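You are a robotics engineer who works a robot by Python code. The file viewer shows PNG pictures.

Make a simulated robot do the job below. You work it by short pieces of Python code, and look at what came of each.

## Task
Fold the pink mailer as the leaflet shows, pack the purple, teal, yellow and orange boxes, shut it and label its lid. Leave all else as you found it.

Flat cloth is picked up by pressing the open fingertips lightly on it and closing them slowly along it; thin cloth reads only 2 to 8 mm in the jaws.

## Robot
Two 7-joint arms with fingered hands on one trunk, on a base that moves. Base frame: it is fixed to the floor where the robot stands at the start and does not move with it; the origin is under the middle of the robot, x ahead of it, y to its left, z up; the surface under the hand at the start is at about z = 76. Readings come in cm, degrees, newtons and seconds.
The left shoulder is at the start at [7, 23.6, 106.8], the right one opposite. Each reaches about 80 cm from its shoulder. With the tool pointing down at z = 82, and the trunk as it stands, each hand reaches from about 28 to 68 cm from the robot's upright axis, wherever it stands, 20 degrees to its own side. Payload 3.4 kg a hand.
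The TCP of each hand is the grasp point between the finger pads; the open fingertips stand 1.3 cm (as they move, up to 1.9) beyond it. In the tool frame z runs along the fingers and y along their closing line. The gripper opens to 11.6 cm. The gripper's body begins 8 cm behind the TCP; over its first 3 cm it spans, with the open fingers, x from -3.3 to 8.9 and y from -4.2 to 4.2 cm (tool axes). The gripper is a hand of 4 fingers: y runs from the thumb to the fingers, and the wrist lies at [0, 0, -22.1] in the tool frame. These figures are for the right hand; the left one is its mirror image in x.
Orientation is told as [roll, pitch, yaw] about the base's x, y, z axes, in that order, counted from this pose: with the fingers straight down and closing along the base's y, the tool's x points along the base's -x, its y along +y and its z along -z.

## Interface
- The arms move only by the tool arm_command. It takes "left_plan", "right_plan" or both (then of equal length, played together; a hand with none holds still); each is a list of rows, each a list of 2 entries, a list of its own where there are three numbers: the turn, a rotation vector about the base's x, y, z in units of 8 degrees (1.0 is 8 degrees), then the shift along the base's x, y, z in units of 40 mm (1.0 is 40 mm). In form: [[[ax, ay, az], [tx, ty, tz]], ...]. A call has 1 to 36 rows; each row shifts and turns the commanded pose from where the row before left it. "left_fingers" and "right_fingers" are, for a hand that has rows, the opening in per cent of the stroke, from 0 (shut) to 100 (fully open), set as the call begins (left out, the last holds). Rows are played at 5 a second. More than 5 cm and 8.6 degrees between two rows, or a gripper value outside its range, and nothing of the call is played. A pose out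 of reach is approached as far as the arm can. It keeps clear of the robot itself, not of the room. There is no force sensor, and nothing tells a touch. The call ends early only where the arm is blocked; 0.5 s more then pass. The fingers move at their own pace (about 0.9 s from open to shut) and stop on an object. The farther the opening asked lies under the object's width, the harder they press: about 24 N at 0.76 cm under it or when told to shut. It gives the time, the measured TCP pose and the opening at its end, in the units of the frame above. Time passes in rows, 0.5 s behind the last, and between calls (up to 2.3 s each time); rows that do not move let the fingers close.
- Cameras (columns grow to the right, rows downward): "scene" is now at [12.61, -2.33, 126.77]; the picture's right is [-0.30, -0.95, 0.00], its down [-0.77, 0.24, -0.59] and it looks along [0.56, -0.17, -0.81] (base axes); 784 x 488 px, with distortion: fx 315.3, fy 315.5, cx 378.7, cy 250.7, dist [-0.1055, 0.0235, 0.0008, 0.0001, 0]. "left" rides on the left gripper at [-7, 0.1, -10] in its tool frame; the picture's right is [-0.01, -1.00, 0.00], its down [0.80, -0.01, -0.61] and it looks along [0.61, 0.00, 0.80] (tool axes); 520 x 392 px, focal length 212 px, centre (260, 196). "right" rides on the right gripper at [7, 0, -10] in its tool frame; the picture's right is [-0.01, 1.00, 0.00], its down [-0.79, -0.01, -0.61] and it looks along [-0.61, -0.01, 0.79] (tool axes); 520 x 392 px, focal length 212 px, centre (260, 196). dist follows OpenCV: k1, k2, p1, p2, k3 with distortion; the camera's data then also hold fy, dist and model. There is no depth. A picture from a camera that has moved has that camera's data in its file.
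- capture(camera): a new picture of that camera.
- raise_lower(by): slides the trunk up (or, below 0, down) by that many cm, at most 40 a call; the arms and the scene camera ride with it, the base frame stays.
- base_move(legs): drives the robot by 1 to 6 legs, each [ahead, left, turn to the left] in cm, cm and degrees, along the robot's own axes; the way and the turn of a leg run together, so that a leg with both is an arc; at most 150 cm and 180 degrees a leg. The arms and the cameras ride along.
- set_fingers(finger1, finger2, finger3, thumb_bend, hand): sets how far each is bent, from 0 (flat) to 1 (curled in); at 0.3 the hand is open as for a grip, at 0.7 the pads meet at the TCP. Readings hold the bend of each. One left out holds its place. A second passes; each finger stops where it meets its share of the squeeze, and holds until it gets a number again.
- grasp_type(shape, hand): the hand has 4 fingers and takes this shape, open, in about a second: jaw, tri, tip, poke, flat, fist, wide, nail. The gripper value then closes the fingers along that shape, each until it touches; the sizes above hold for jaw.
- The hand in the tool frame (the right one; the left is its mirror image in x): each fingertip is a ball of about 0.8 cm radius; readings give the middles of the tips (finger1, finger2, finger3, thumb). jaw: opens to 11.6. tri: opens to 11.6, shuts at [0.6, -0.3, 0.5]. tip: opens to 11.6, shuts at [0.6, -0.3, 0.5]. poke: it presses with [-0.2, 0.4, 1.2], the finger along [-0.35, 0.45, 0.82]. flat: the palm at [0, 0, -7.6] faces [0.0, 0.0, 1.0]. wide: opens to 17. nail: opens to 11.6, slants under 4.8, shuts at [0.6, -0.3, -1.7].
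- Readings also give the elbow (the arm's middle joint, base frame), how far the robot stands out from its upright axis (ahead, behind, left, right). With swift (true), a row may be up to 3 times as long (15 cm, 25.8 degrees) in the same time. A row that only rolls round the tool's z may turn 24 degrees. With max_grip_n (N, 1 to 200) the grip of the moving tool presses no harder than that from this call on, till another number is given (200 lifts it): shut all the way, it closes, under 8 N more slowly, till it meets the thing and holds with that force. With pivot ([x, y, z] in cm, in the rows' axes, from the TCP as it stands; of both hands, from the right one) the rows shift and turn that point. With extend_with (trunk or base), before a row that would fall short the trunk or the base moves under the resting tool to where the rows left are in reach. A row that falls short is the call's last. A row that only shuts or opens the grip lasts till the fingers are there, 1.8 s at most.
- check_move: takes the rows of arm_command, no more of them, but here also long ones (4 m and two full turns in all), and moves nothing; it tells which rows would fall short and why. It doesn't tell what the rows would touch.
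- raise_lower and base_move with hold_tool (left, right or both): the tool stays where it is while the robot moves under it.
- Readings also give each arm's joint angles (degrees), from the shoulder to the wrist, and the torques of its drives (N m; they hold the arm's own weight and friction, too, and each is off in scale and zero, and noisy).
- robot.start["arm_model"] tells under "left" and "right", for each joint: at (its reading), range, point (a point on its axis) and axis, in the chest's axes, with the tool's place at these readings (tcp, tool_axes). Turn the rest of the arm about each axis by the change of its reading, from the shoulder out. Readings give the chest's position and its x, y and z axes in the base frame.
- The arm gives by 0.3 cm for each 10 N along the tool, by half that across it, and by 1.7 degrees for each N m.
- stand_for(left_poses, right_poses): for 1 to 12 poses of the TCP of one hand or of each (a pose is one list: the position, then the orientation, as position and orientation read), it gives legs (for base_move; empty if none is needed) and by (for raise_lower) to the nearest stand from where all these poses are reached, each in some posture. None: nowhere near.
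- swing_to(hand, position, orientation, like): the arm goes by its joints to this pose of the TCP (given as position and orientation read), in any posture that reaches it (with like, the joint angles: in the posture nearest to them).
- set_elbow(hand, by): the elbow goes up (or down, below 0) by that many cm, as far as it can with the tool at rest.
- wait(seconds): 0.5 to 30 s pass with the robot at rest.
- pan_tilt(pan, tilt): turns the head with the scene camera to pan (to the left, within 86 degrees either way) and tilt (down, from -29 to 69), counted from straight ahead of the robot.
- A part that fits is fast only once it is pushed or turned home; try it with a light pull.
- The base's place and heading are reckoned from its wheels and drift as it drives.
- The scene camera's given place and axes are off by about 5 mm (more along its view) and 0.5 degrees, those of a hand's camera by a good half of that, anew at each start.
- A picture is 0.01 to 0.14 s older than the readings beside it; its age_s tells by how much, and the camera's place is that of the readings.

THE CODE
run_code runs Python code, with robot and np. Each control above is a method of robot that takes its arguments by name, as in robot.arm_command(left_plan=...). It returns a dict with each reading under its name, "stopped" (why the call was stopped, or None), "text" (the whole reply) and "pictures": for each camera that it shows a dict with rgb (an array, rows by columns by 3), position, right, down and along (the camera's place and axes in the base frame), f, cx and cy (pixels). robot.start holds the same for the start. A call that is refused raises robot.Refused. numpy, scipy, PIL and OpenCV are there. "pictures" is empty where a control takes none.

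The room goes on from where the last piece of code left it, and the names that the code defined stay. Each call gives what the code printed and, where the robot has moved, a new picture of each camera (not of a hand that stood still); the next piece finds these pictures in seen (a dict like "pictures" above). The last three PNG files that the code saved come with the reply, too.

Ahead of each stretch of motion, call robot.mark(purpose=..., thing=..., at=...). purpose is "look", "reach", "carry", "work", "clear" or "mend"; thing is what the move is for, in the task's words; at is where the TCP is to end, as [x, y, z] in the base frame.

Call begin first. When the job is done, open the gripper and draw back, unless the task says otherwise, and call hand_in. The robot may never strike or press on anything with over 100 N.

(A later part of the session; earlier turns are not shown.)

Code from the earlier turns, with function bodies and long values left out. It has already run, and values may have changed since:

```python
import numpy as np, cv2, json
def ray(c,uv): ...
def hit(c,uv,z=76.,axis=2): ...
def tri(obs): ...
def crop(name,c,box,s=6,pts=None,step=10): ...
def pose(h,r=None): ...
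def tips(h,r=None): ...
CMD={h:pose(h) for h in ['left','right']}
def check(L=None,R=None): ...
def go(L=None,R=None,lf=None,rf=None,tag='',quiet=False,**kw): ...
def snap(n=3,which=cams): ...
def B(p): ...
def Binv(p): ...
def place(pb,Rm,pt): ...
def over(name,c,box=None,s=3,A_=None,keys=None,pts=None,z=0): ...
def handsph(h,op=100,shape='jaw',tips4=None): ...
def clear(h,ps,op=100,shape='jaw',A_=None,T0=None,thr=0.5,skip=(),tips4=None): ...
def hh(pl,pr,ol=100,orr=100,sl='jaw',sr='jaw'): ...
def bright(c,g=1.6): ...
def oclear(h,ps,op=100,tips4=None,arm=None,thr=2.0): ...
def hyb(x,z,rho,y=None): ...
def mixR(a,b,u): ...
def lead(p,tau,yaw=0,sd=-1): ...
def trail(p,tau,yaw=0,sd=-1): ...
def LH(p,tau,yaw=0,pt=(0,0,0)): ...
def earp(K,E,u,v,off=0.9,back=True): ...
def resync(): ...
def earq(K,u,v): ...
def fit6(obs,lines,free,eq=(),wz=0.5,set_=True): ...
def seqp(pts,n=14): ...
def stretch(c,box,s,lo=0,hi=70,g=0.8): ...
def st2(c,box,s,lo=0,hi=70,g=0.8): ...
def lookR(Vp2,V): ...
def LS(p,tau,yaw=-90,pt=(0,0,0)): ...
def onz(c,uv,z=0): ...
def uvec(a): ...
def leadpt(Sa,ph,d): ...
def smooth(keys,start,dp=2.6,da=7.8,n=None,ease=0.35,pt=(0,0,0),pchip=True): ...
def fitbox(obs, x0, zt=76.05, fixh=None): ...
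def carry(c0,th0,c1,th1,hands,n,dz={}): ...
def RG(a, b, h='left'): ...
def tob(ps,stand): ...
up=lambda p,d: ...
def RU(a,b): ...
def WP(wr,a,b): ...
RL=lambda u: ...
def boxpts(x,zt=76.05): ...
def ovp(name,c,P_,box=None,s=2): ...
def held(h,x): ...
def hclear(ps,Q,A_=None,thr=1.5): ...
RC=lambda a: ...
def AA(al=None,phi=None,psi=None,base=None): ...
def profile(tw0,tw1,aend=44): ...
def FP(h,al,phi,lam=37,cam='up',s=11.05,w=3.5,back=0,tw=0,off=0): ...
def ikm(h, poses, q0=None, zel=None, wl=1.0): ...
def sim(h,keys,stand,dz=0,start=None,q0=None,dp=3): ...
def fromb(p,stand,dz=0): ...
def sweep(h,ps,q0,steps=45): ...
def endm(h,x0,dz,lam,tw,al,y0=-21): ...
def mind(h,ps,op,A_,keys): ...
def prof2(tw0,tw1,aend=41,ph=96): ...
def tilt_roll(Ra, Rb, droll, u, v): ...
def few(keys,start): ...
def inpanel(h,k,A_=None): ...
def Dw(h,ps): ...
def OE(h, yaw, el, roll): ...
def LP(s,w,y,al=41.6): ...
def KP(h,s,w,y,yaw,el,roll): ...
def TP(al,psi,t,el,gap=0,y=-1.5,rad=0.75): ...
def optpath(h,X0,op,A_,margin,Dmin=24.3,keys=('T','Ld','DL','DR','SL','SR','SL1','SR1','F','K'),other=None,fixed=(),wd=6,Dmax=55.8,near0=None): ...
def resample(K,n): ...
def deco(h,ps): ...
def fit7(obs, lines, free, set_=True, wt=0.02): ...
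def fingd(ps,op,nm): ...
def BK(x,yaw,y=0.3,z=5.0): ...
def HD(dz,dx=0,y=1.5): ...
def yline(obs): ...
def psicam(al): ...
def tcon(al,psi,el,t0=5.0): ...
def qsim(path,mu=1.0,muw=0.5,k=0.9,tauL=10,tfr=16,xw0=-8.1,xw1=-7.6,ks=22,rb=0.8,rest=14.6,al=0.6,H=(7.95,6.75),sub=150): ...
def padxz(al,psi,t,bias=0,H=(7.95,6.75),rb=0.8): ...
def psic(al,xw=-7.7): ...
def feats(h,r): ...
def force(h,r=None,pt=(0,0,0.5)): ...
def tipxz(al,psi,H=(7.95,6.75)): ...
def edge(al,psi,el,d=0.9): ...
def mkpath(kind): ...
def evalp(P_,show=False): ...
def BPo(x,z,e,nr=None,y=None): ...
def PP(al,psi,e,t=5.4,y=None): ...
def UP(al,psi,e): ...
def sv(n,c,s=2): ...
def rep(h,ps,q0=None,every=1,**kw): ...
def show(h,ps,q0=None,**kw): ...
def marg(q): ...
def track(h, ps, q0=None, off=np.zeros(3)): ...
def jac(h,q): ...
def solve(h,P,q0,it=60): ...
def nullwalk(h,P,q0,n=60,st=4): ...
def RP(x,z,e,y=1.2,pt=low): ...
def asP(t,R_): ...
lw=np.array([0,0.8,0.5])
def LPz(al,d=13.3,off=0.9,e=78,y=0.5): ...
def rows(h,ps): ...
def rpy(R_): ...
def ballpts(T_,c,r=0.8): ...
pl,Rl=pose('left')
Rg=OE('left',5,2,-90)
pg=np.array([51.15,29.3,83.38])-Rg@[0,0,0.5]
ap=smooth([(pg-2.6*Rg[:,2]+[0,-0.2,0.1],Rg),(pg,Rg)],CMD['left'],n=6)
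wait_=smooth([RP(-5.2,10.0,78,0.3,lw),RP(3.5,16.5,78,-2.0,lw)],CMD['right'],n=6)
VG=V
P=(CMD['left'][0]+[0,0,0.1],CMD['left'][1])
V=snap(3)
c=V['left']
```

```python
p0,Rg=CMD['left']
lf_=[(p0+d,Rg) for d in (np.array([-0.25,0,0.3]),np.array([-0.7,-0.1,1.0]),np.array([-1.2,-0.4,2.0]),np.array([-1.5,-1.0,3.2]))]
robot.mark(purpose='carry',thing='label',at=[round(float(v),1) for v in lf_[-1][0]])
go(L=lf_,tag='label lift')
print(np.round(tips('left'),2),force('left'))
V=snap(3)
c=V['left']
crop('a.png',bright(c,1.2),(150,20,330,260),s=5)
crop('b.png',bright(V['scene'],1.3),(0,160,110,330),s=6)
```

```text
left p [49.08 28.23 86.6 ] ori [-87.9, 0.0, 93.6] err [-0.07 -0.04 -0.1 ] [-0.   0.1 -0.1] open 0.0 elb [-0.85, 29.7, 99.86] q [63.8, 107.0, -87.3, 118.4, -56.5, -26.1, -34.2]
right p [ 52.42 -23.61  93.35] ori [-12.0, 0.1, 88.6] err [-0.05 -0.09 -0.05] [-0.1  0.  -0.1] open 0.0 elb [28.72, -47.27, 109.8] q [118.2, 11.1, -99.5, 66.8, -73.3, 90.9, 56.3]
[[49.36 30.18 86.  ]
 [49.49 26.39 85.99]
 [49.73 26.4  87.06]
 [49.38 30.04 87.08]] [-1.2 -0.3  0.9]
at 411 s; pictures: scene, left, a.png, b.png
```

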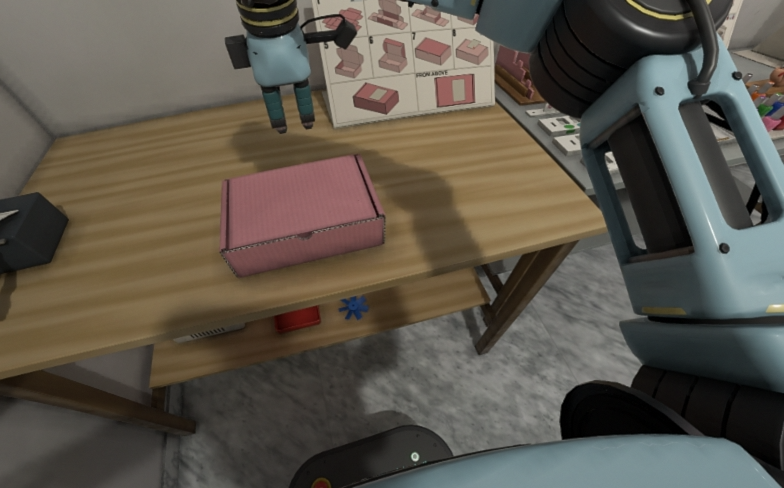

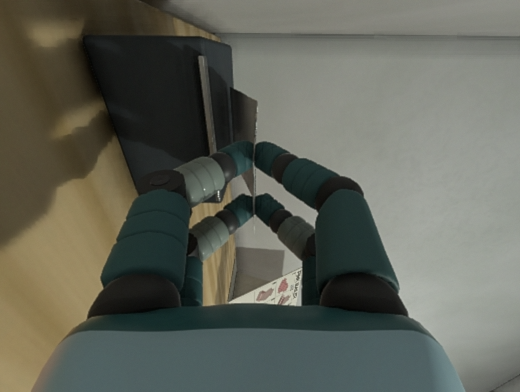

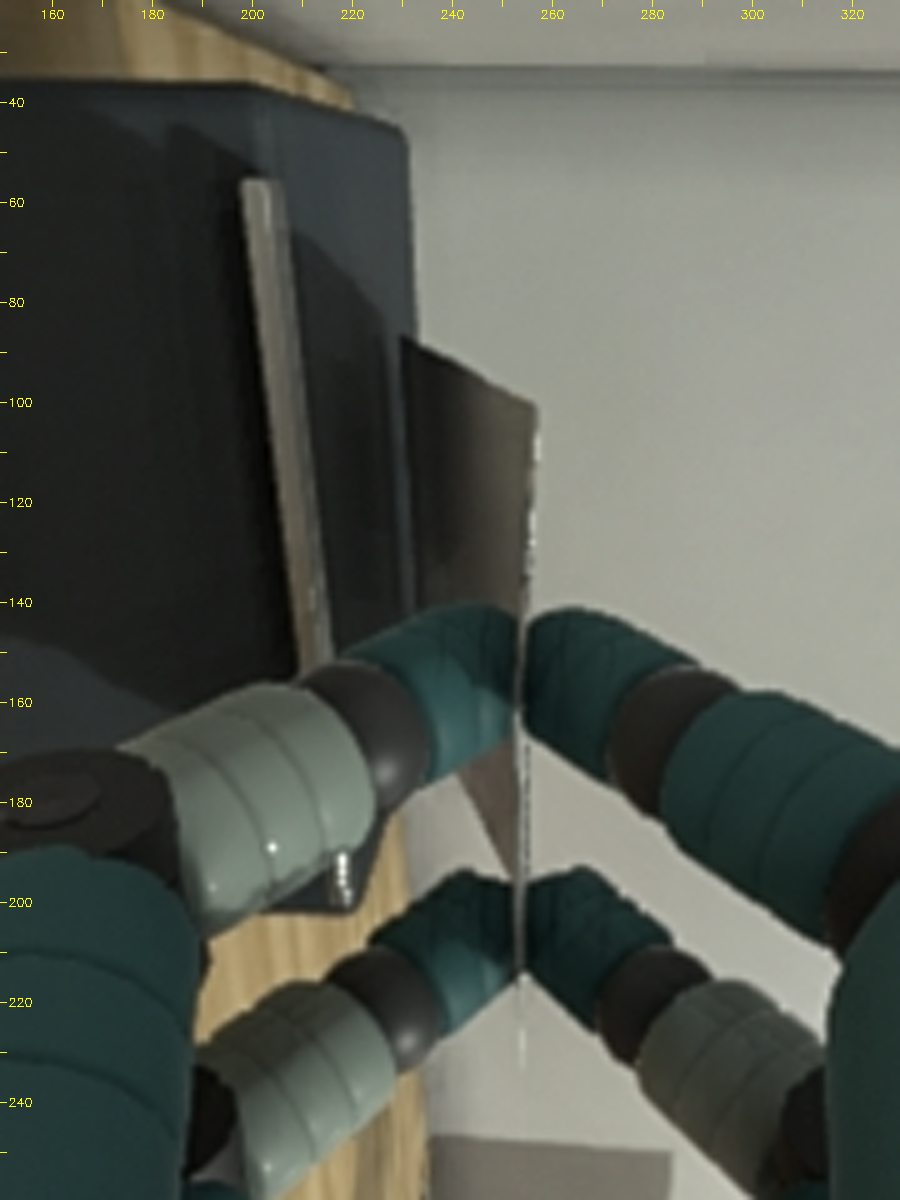

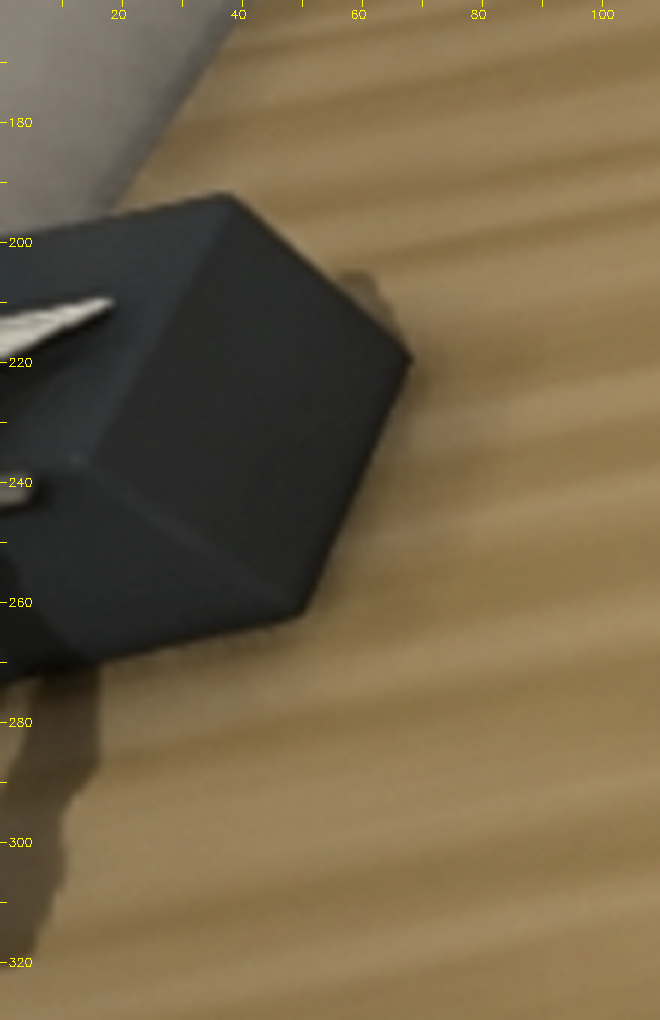

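```python
c=V['left']
def atx(c,uv,x):
    d=np.array(ray(c,uv)).reshape(-1)[-3:]; return c['position']+d*(x-c['position'][0])/d[0]
for x in (58.5,59,59.5,60,61.5): print(x,np.round(atx(c,(229.5,86.5),x),2))
print('before',np.round(atx(VG['left'],(263,87),61.5),2))
for z in (83.35,84): print(np.round(hit(V['scene'],(19,210),z),2))
crop('b.png',bright(VG['scene'],1.3),(0,160,110,330),s=6)
print(np.round(hit(VG['scene'],(19,204),83.35),2))
for uv in ((257.5,101),(254,233)): print(np.round(atx(c,uv,48.6),2))
```

```text
58.5 [58.5  32.38 84.06]
59 [59.   32.32 83.97]
59.5 [59.5  32.27 83.89]
60 [60.   32.21 83.81]
61.5 [61.5  32.04 83.57]
before [61.5  33.18 83.59]
[[59.82 24.89 83.35]]
[[58.87 23.97 84.  ]]
[[61.52 25.51 83.35]]
[48.6  32.95 86.85]
[48.6  25.   86.65]
at 411 s; pictures: b.png
```

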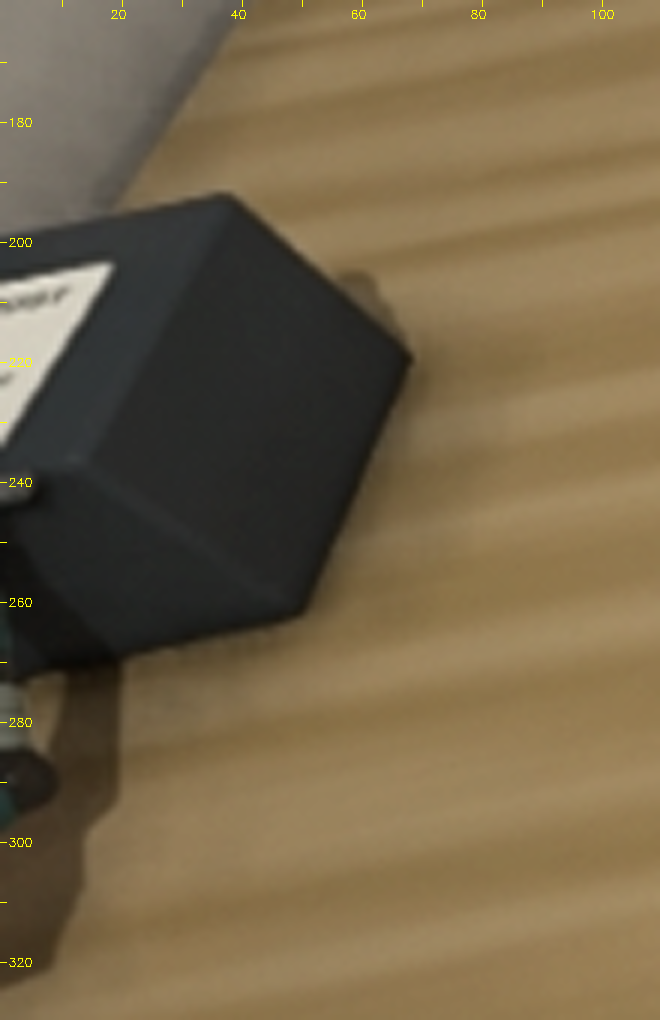

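```python
pc=np.array([0,0,0.5])
def LLP(x,z,e,y=-2.2,yaw=5): return place([x,y,z],OE('left',yaw,e,-90),pc)
hov=LLP(-4.2,14.6,12)
keys=[(np.array([50.0,23.5,89.6]),OE('left',5,2.5,-90)),(np.array([52.8,10,91.0]),OE('left',5,4,-90)),(np.array([52.0,-4,91.3]),OE('left',5,7,-90)),(np.array([46.5,-17,91.2]),OE('left',5,10.5,-90)),hov]
car=smooth(keys,CMD['left'],dp=2.9,da=6)
print(len(car))
o=show('left',car+[LLP(-4.4,12,18),LLP(-4.5,10,25)])
check(L=car+[LLP(-4.4,12,18),LLP(-4.5,10,25)])
print([hh(P,pose('right'),0,0) for P in car[-8:]])
for e,z in ((12,11.5),(18,10.5),(25,9.8),(32,9.3)): print(e,z,clear('left',LLP(-4.5,z,e),0,thr=1.2),'|',clear('left',LLP(-4.5,z,e),10,thr=1.2))
```

```text
19
[49.4 27.  87.7] [ 63 107 -84 121 -49 -26 -42] elb [-0.7 29.9 99.8] wr [27.3 25.6 88.5] 0.0
[49.7 25.  89. ] [ 61 106 -80 124 -38 -27 -51] elb [ -0.4  30.  100. ] wr [27.6 23.6 90. ] 0.0
[50.3 22.2 89.8] [ 59 104 -75 127 -28 -31 -61] elb [ 0.6 30.1 99.9] wr [28.2 20.8 90.9] 0.0
[51.1 19.3 90.3] [ 57 100 -72 130 -20 -36 -69] elb [ 2.3 30.3 99.2] wr [29.  17.8 91.4] 0.0
[51.9 16.2 90.6] [ 57  95 -69 132 -14 -41 -77] elb [ 4.4 30.4 97.9] wr [29.8 14.7 91.9] 0.0
[52.5 13.  90.9] [ 57  89 -67 133  -9 -47 -83] elb [ 6.8 30.3 96.5] wr [30.5 11.6 92.2] 0.0
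[52.8  9.9 91. ] [ 58  83 -67 134  -7 -54 -88] elb [ 9.2 29.8 95.1] wr [30.8  8.5 92.6] 0.0
[52.7  6.7 91.1] [ 58  77 -67 135  -5 -60 -92] elb [11.6 29.1 93.6] wr [30.7  5.3 92.9] 0.0
[52.6  3.6 91.2] [ 59  70 -67 136  -4 -67 -95] elb [14.3 27.9 92.2] wr [30.6  2.1 93.2] 0.0
[52.4  0.4 91.3] [ 60  63 -68 136  -4 -74 -98] elb [17.  26.2 90.9] wr [30.4 -1.  93.5] 0.0
[52.1 -2.7 91.3] [  62   56  -69  135   -5  -80 -100] elb [19.6 24.2 89.8] wr [30.2 -4.1 93.9] 0.0
[51.7 -5.7 91.3] [  63   49  -70  134   -5  -86 -102] elb [22.  21.9 88.9] wr [29.8 -7.1 94.2] 0.0
[50.7 -8.7 91.3] [  64   42  -72  133   -6  -92 -103] elb [24.  19.4 88.2] wr [ 28.8 -10.1  94.5] 0.0
[ 49.3 -11.5  91.3] [  64   35  -73  133   -7  -98 -104] elb [25.7 16.7 87.7] wr [ 27.5 -12.9  94.8] 0.0
[ 47.8 -14.4  91.2] [  63   28  -73  131  -10 -103 -106] elb [26.9 13.5 86.5] wr [ 26.  -15.8  95. ] 0.0
[ 46.4 -17.3  91.2] [  58   19  -71  129  -16 -107 -112] elb [27.   9.5 83.9] wr [ 24.7 -18.7  95.3] 0.0
[ 45.2 -20.1  91.1] [  50   10  -68  126  -26 -107 -121] elb [25.5  5.  80.4] wr [ 23.5 -21.5  95.4] 0.0
[ 44.2 -22.2  91. ] [  42    1  -65  123  -35 -105 -128] elb [23.   1.1 77.6] wr [ 22.6 -23.6  95.5] 0.0
[ 43.6 -23.6  90.9] [  34   -5  -63  122  -43 -101 -134] elb [20.2 -1.9 75.6] wr [ 22.  -24.9  95.5] 0.0
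[ 43.4 -23.6  88.4] [  28   -8  -60  121  -43 -100 -137] elb [17.8 -3.2 74.4] wr [ 22.4 -24.9  95.2] 0.0
[ 43.3 -23.6  86.5] [  26  -11  -57  120  -41 -103 -140] elb [16.8 -4.4 74.1] wr [ 23.3 -24.8  95.8] 0.0
every row is in reach
left fingertips at the last pose, as now bent (base frame): [[43.3, -21.6, 85.7], [43.5, -25.4, 85.7], [44.1, -25.4, 86.7], [43.8, -21.7, 86.7]]
['block-f2prox 10.9', 'f3prox-f2prox 8.7', 'f3prox-f2prox 6.1', 'f3mid-f2prox 4.2', 'f3mid-f2prox 3.0', 'f3mid-f2prox 3.3', 'f3mid-f1prox 4.1', 'f3tip-f1prox 4.4']
12 11.5  | 
18 10.5  | F/f1mid_1.0 F/f2prox_1.1 F/f2mid_0.9 Ld/f1mid_1.1 Ld/f2mid_1.0 T/f1mid_1.1 T/f2mid_1.1
25 9.8 F/f2mid_1.2 Ld/f2mid_1.1 | F/f1mid^0.8 F/f2mid_0.8 Ld/f1mid_0.7 Ld/f1tip_0.9 Ld/f2mid_0.7 Ld/f2tip_0.9 T/f1mid_0.8 T/f2mid_0.8
32 9.3 F/f1mid^1.2 F/f2mid_1.1 Ld/f1mid_1.0 Ld/f1tip_1.0 Ld/f2mid_1.0 Ld/f2tip_1.0 T/f1mid^1.1 T/f2mid_1.1 | F/f1mid_0.8 F/f2mid^0.7 Ld/f1mid_0.5 Ld/f1tip_0.5 Ld/f2mid_0.5 Ld/f2tip_0.5 T/f1mid_0.7 T/f2mid^0.7
at 411 s; pictures: scene
```

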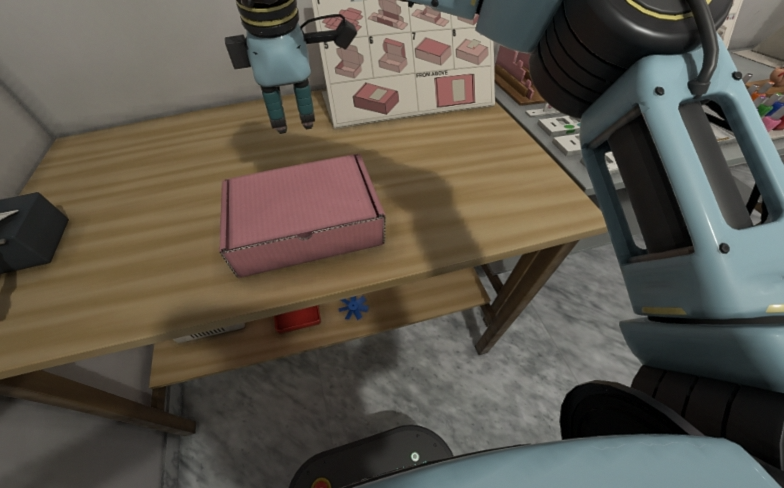

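```python
hov=LLP(-4.2,14.6,11)
keys[-1]=hov
car=smooth(keys,CMD['left'],dp=2.9,da=6)
robot.mark(purpose='carry',thing='label',at=[round(float(v),1) for v in hov[0]])
go(L=car,tag='label carry')
V=snap(3); VH=V
crop('a.png',bright(V['left'],1.2),(130,20,330,260),s=4)
over('t_r.png',bright(V['right'],1.2),s=2,keys=['Ld','F','SL1','SR1'])
crop('t_s.png',V['scene'],(210,110,430,290),s=5)
```

```text
left p [ 43.64 -23.59  90.88] ori [-79.2, 0.0, 93.7] err [ 0.04 -0.03 -0.06] [ 0.  -0.2  0. ] open 0.0 elb [28.68, 2.7, 84.52] q [62.9, 5.6, -77.2, 122.4, -17.3, -115.4, -109.3]
right p [ 52.49 -23.63  93.36] ori [-12.0, 0.0, 88.6] err [ 0.02 -0.11 -0.04] [ 0.  -0.  -0.1] open 0.0 elb [28.79, -46.77, 109.33] q [118.7, 10.7, -98.9, 65.9, -73.2, 91.8, 56.0]
at 416 s; pictures: scene, left, a.png, t_r.png, t_s.png
```

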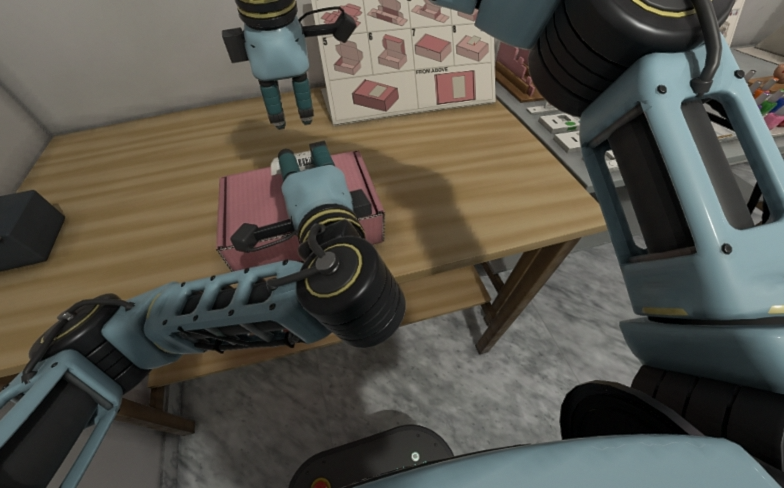

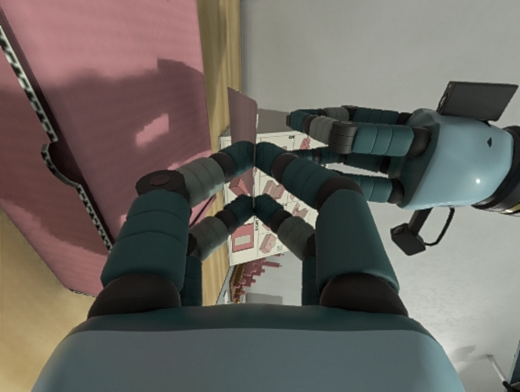

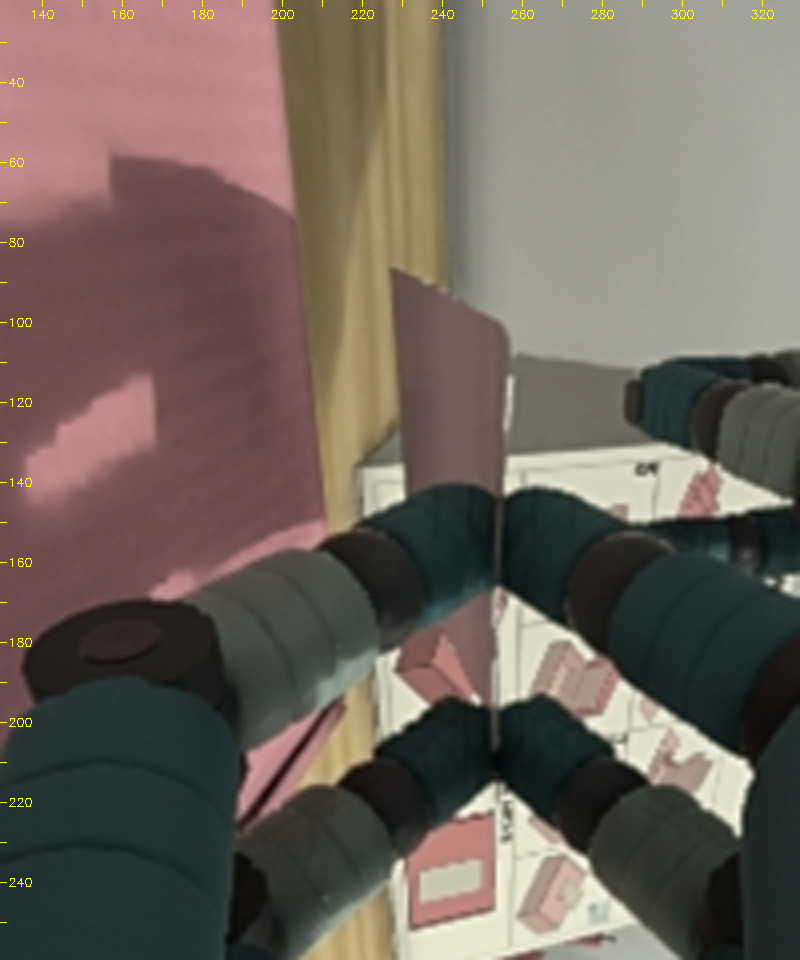

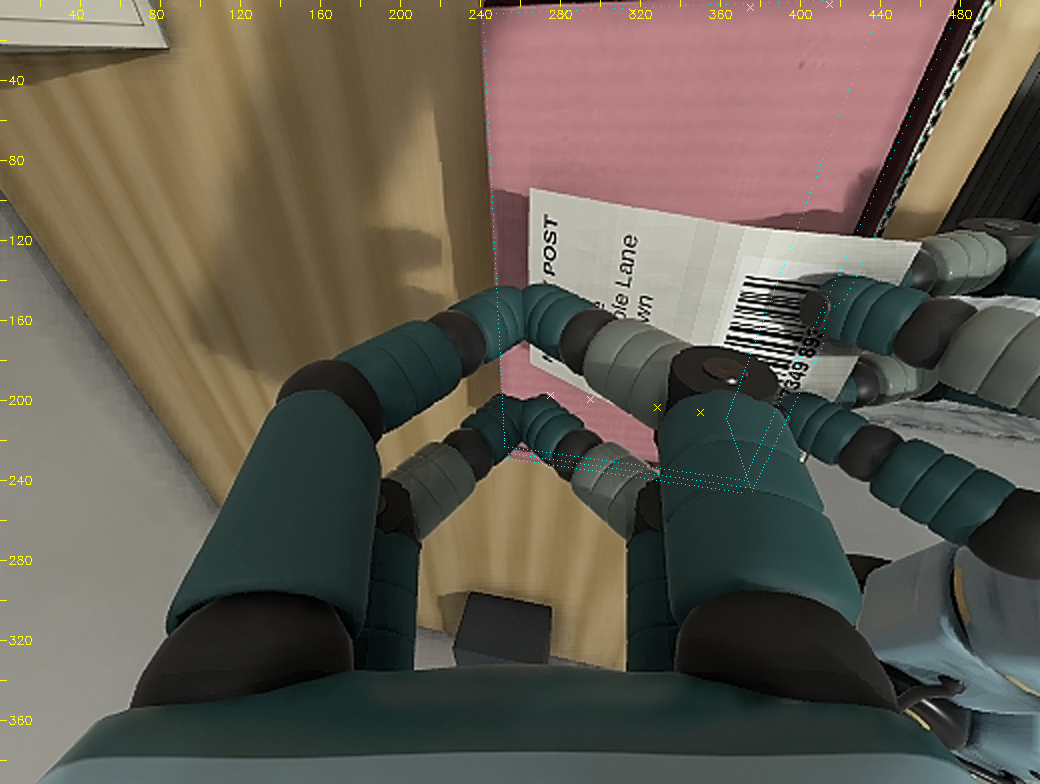

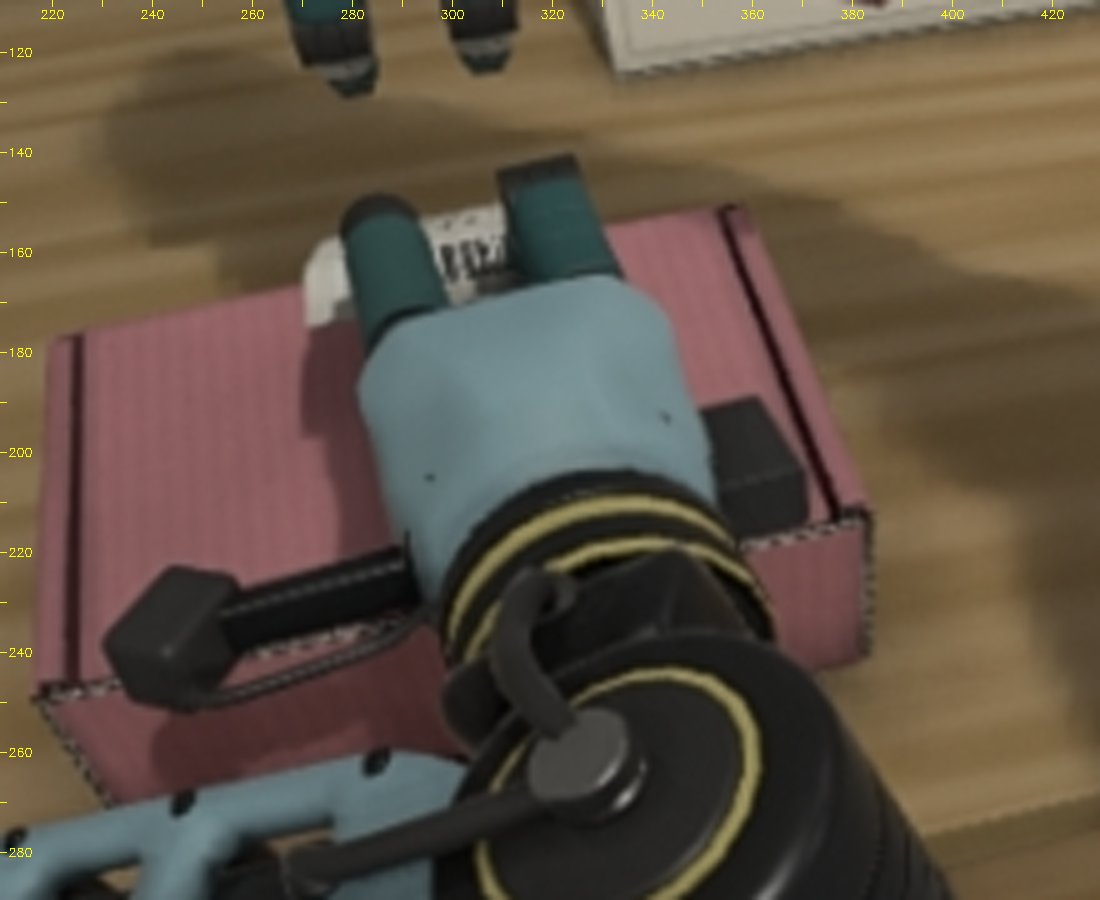

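```python
crop('a.png',V['right'],(235,80,325,235),s=7)
crop('b.png',V['right'],(380,100,480,245),s=7)
crop('c.png',bright(V['left'],1.2),(205,75,275,245),s=7)
```

```text
at 416 s; pictures: a.png, b.png, c.png
```

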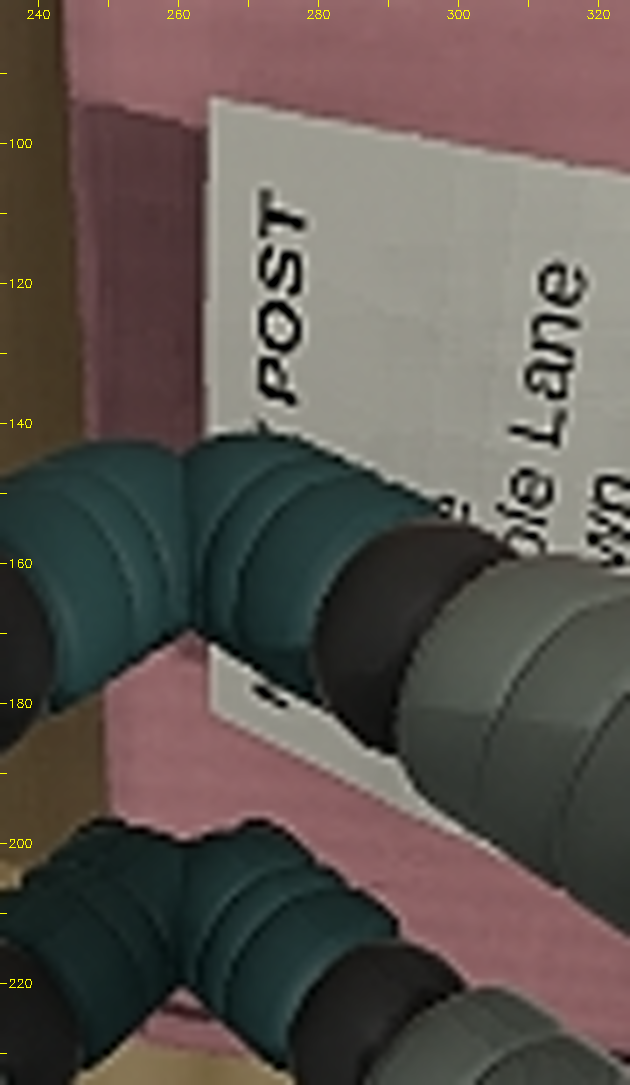

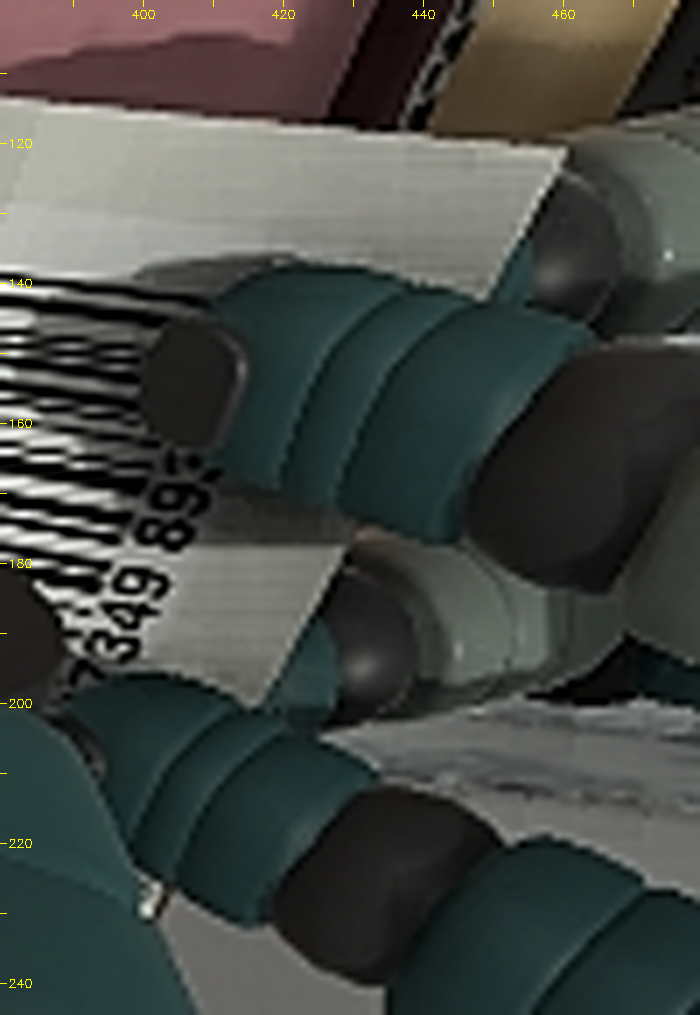

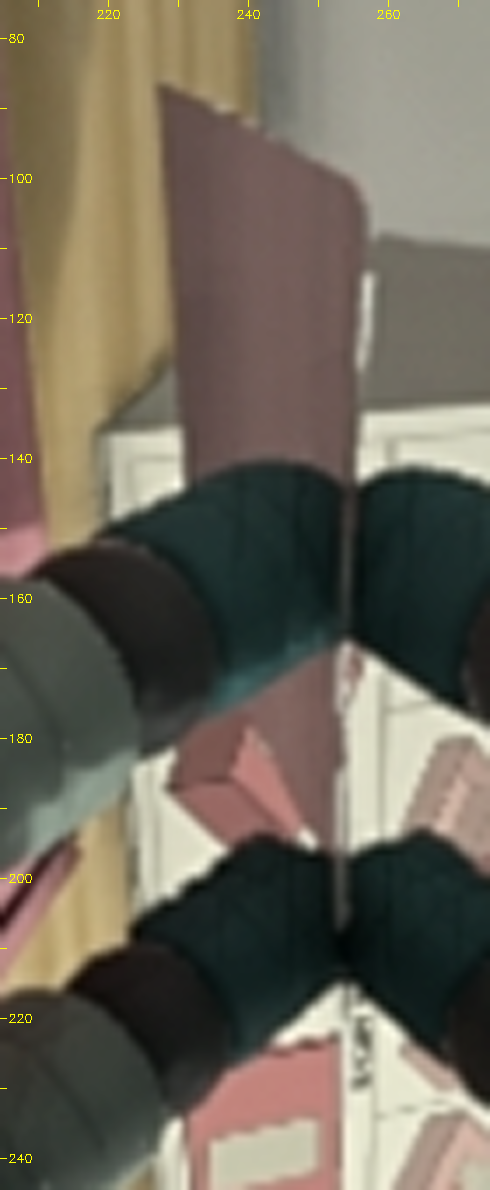

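```python
cr,cl=V['right'],V['left']
FL,er=tri([(cl,(227.0,86.3)),(cr,(264.6,181.5))]); print('FL',np.round(Binv(FL),2),er)
for z in (FL[2]-0.2,FL[2],FL[2]+0.2):
    a=Binv(hit(cr,(264.5,93.5),z)[0]); b=Binv(hit(cr,(264.6,181.5),z)[0]); print(np.round(a,2),np.round(b,2),np.linalg.norm(a-b))
zp=pose('left')[0][2]
for z in (zp-0.15,zp+0.05,zp+0.25):
    a=Binv(hit(cr,(460.7,120.7),z)[0]); b=Binv(hit(cr,(401.5,231),z)[0]); print('near',np.round(a,2),np.round(b,2),np.linalg.norm(a-b))
print(np.round([Binv(t) for t in tips('left')],2))
# lid edges from the right camera
for uv in ((241.2,5),(243.5,82),(250,197),(476,1),(427,116),(300,3.5),(400,0)):
    print(uv,np.round(Binv(hit(cr,uv,76.24+6.8)[0]),2))
crop('a.png',V['right'],(230,0,500,60),s=4)
```

```text
FL [ 5.32  1.83 10.08] [1.1571211210809766, 1.0354785740380499]
[ 5.33 -5.78  9.88] [5.32 1.85 9.88] 7.623780771071982
[ 5.29 -5.82 10.08] [ 5.28  1.71 10.08] 7.531035066187709
[ 5.25 -5.86 10.28] [ 5.24  1.58 10.28] 7.438289361303436
near [-4.98 -5.84 14.49] [-5.09  1.6  14.49] 7.441911355553679
near [-4.86 -5.9  14.69] [-4.97  1.42 14.69] 7.316099486784017
near [-4.74 -5.96 14.89] [-4.85  1.23 14.89] 7.190287618014359
[[-4.51 -0.32 13.99]
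 [-4.2  -4.08 13.82]
 [-3.9  -4.12 15.05]
 [-4.32 -0.44 15.05]]
(241.2, 5) [  7.61 -10.87   6.8 ]
(243.5, 82) [ 7.75 -5.98  6.8 ]
(250, 197) [7.71 6.37 6.8 ]
(476, 1) [ -6.98 -10.62   6.8 ]
(427, 116) [-7.14 -3.89  6.8 ]
(300, 3.5) [  3.47 -10.82   6.8 ]
(400, 0) [ -2.75 -10.8    6.8 ]
at 416 s; pictures: a.png
```

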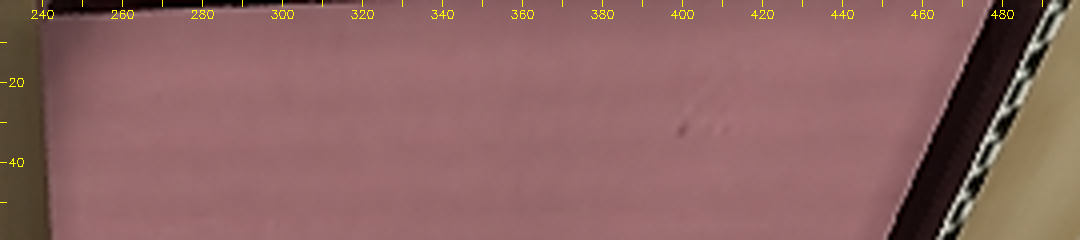

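```python
lay=[LLP(-4.1,13.9,11),LLP(-3.9,12.7,11),LLP(-3.79,11.9,11),LLP(-3.80,11.4,11.5),LLP(-3.98,10.85,15.5),LLP(-4.17,10.35,20),LLP(-4.32,9.95,24)]
mid=np.array([0,0,0.5])
fol=smooth([RP(4.4,13.5,82,-2.0,mid),RP(4.6,9.6,87,-2.0,mid)],CMD['right'],n=7,pt=mid)
print([hh(a,b,0,0) for a,b in zip(lay,fol)], hh(lay[-1],RP(4.6,7.5,87,-2.0,mid),10,0))
print([np.round(Binv(P[0]+P[1]@mid),1).tolist() for P in fol])
print(clear('left',lay[-1],0,thr=1.3))
check(L=lay+[lay[-1]],R=fol+[RP(4.6,7.3,87,-2.0,mid)])
```

```text
['f3tip-f1prox 4.5', 'f3tip-f1prox 4.6', 'f3tip-f1prox 4.4', 'f3tip-f1prox 4.1', 'f3tip-f1prox 3.9', 'f3tip-f1prox 3.9', 'f3tip-f1prox 3.9'] f3tip-f1prox 2.8
[[4.3, -2.0, 16.0], [4.3, -2.0, 14.9], [4.4, -2.0, 13.7], [4.4, -2.0, 12.5], [4.5, -2.0, 11.3], [4.6, -2.0, 10.2], [4.6, -2.0, 9.6]]
F/f1mid_1.3 F/f2prox_1.3 F/f2mid_1.2 Ld/f1mid_1.2 Ld/f2mid_1.2
every row is in reach
left fingertips at the last pose, as now bent (base frame): [[43.5, -21.6, 85.7], [43.7, -25.4, 85.6], [44.2, -25.4, 86.7], [43.9, -21.7, 86.7]]
right fingertips at the last pose, as now bent (base frame): [[52.2, -25.4, 83.6], [52.3, -21.6, 83.6], [53.2, -21.6, 83.7], [53.1, -25.3, 83.7]]
at 416 s; pictures: scene
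```

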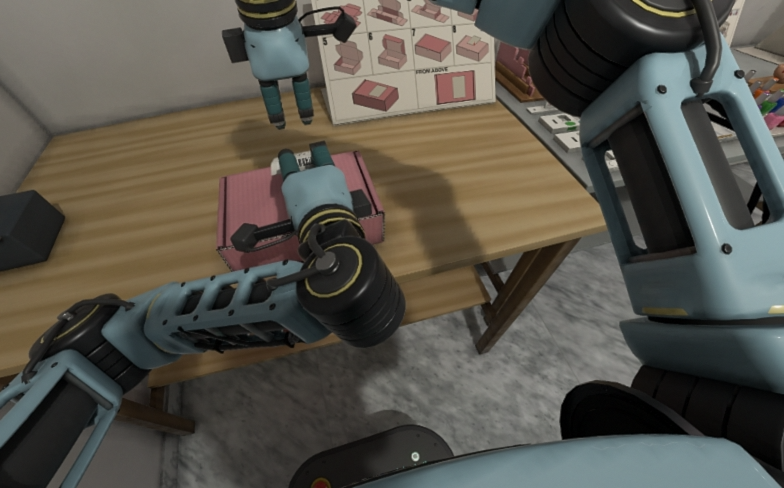

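```python
robot.mark(purpose='carry',thing='label onto the lid',at=[round(float(v),1) for v in lay[-1][0]])
go(L=lay,R=fol,tag='label lay')
V=snap(3); VH2=V
print(np.round([Binv(t) for t in tips('left')],2))
crop('a.png',bright(V['left'],1.2),(150,20,330,260),s=4)
LB=np.array([B([x,y,6.8]) for x in (-5.65,5.75) for y in (-5.77,1.83)])
crop('t_r.png',bright(V['right'],1.2),(0,0,520,392),s=2,pts=LB,step=20)
```

```text
left p [ 43.47 -23.63  86.39] ori [-66.1, 0.0, 93.7] err [-0.04 -0.07 -0.  ] [ 0.  -0.1  0. ] open 0.0 elb [26.58, 2.16, 80.99] q [53.4, 3.4, -70.3, 120.9, -13.3, -115.6, -113.9]
right p [ 52.84 -23.58  86.29] ori [-3.1, 0.0, 88.6] err [-0.02 -0.05 -0.05] [-0.  -0.1 -0.1] open 0.0 elb [30.15, -45.41, 105.45] q [110.4, 8.2, -100.6, 60.1, -71.6, 91.6, 52.4]
[[-4.83 -0.38  9.45]
 [-4.56 -4.14  9.29]
 [-4.12 -4.04 10.39]
 [-4.41 -0.48 10.44]]
at 418 s; pictures: scene, right, left, a.png, t_r.png
```

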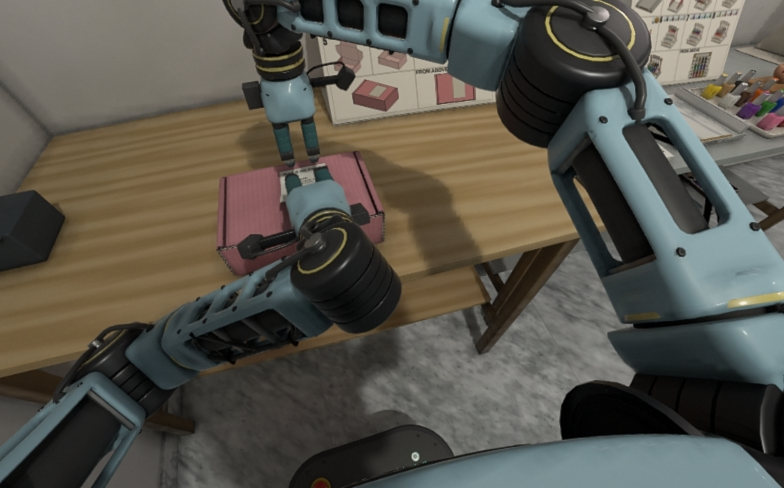

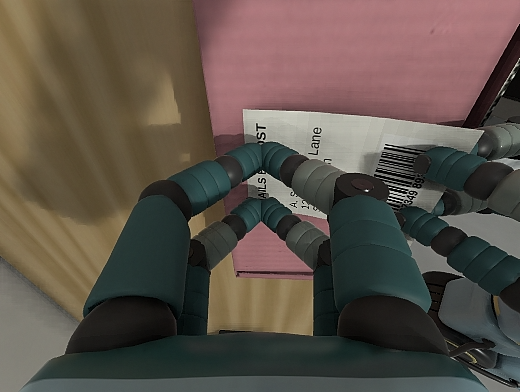

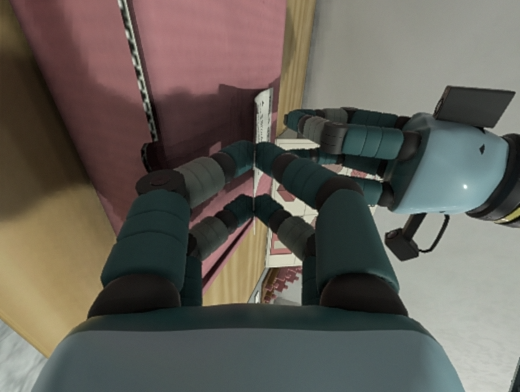

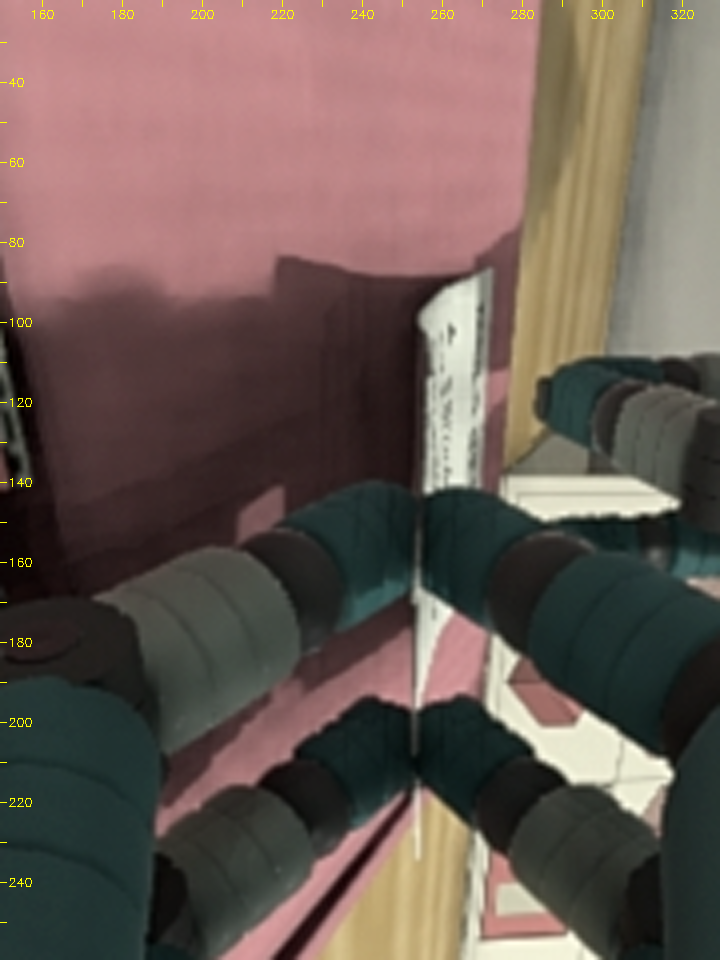

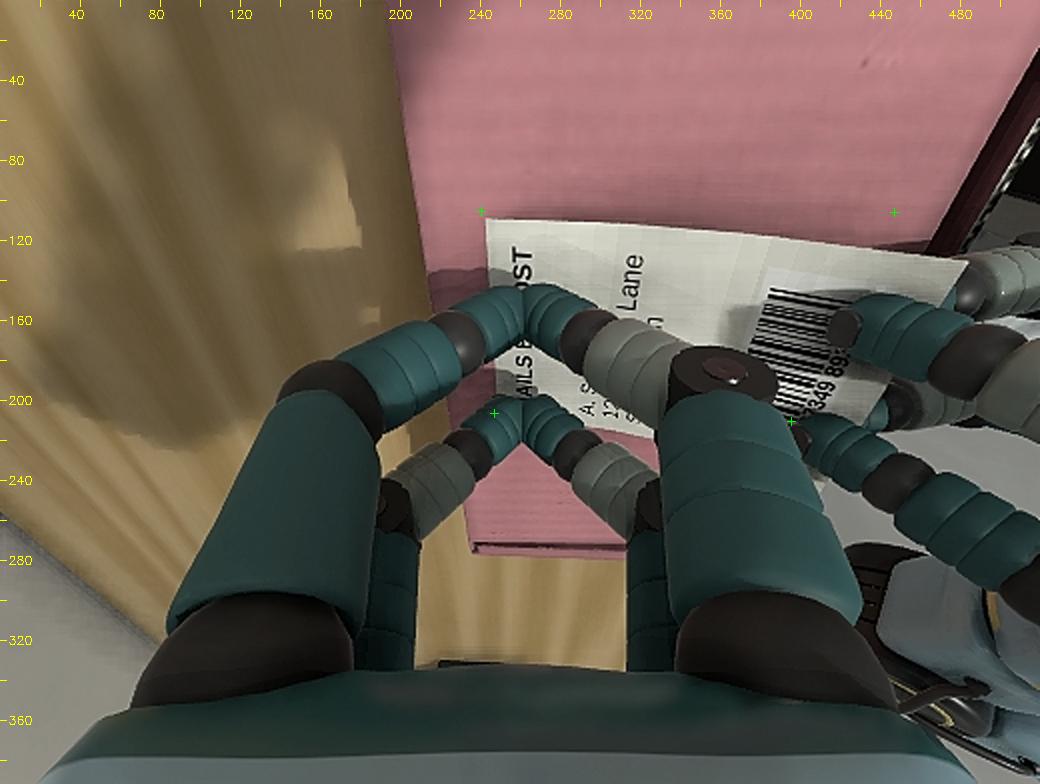

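```python
pr_=[RP(4.55,z,87,-2.0,mid) for z in (8.7,7.95,7.5,7.25)]
robot.mark(purpose='work',thing='label (press its far end on)',at=[round(float(v),1) for v in pr_[-1][0]])
go(R=pr_,tag='label press far')
print(force('right'),force('left'),np.round([Binv(t) for t in tips('right')],2))
V=snap(3)
crop('a.png',bright(V['left'],1.2),(150,20,330,260),s=4)
crop('t_r.png',bright(V['right'],1.2),(0,0,520,392),s=2,pts=LB,step=20)
```

```text
left p [ 43.45 -23.62  86.44] ori [-66.1, 0.0, 93.7] err [-0.06 -0.06  0.05] [ 0.  -0.1  0. ] open 0.0 elb [26.44, 1.78, 81.33] q [53.4, 3.4, -70.2, 120.8, -13.1, -115.5, -114.0]
right p [ 52.81 -23.6   84.46] ori [-3.4, -0.2, 88.6] err [-0.   -0.07  0.47] [ 0.2 -0.4 -0.1] open 0.0 elb [30.56, -45.86, 105.21] q [108.8, 9.2, -101.4, 62.5, -72.6, 89.2, 53.5]
[ -0.9  -1.1 -11.3] [-0.   0.5  0.7] [[ 3.97 -4.    7.81]
 [ 3.95 -0.15  7.73]
 [ 4.93 -0.18  7.85]
 [ 4.88 -3.89  7.85]]
at 420 s; pictures: scene, right, a.png, t_r.png
```

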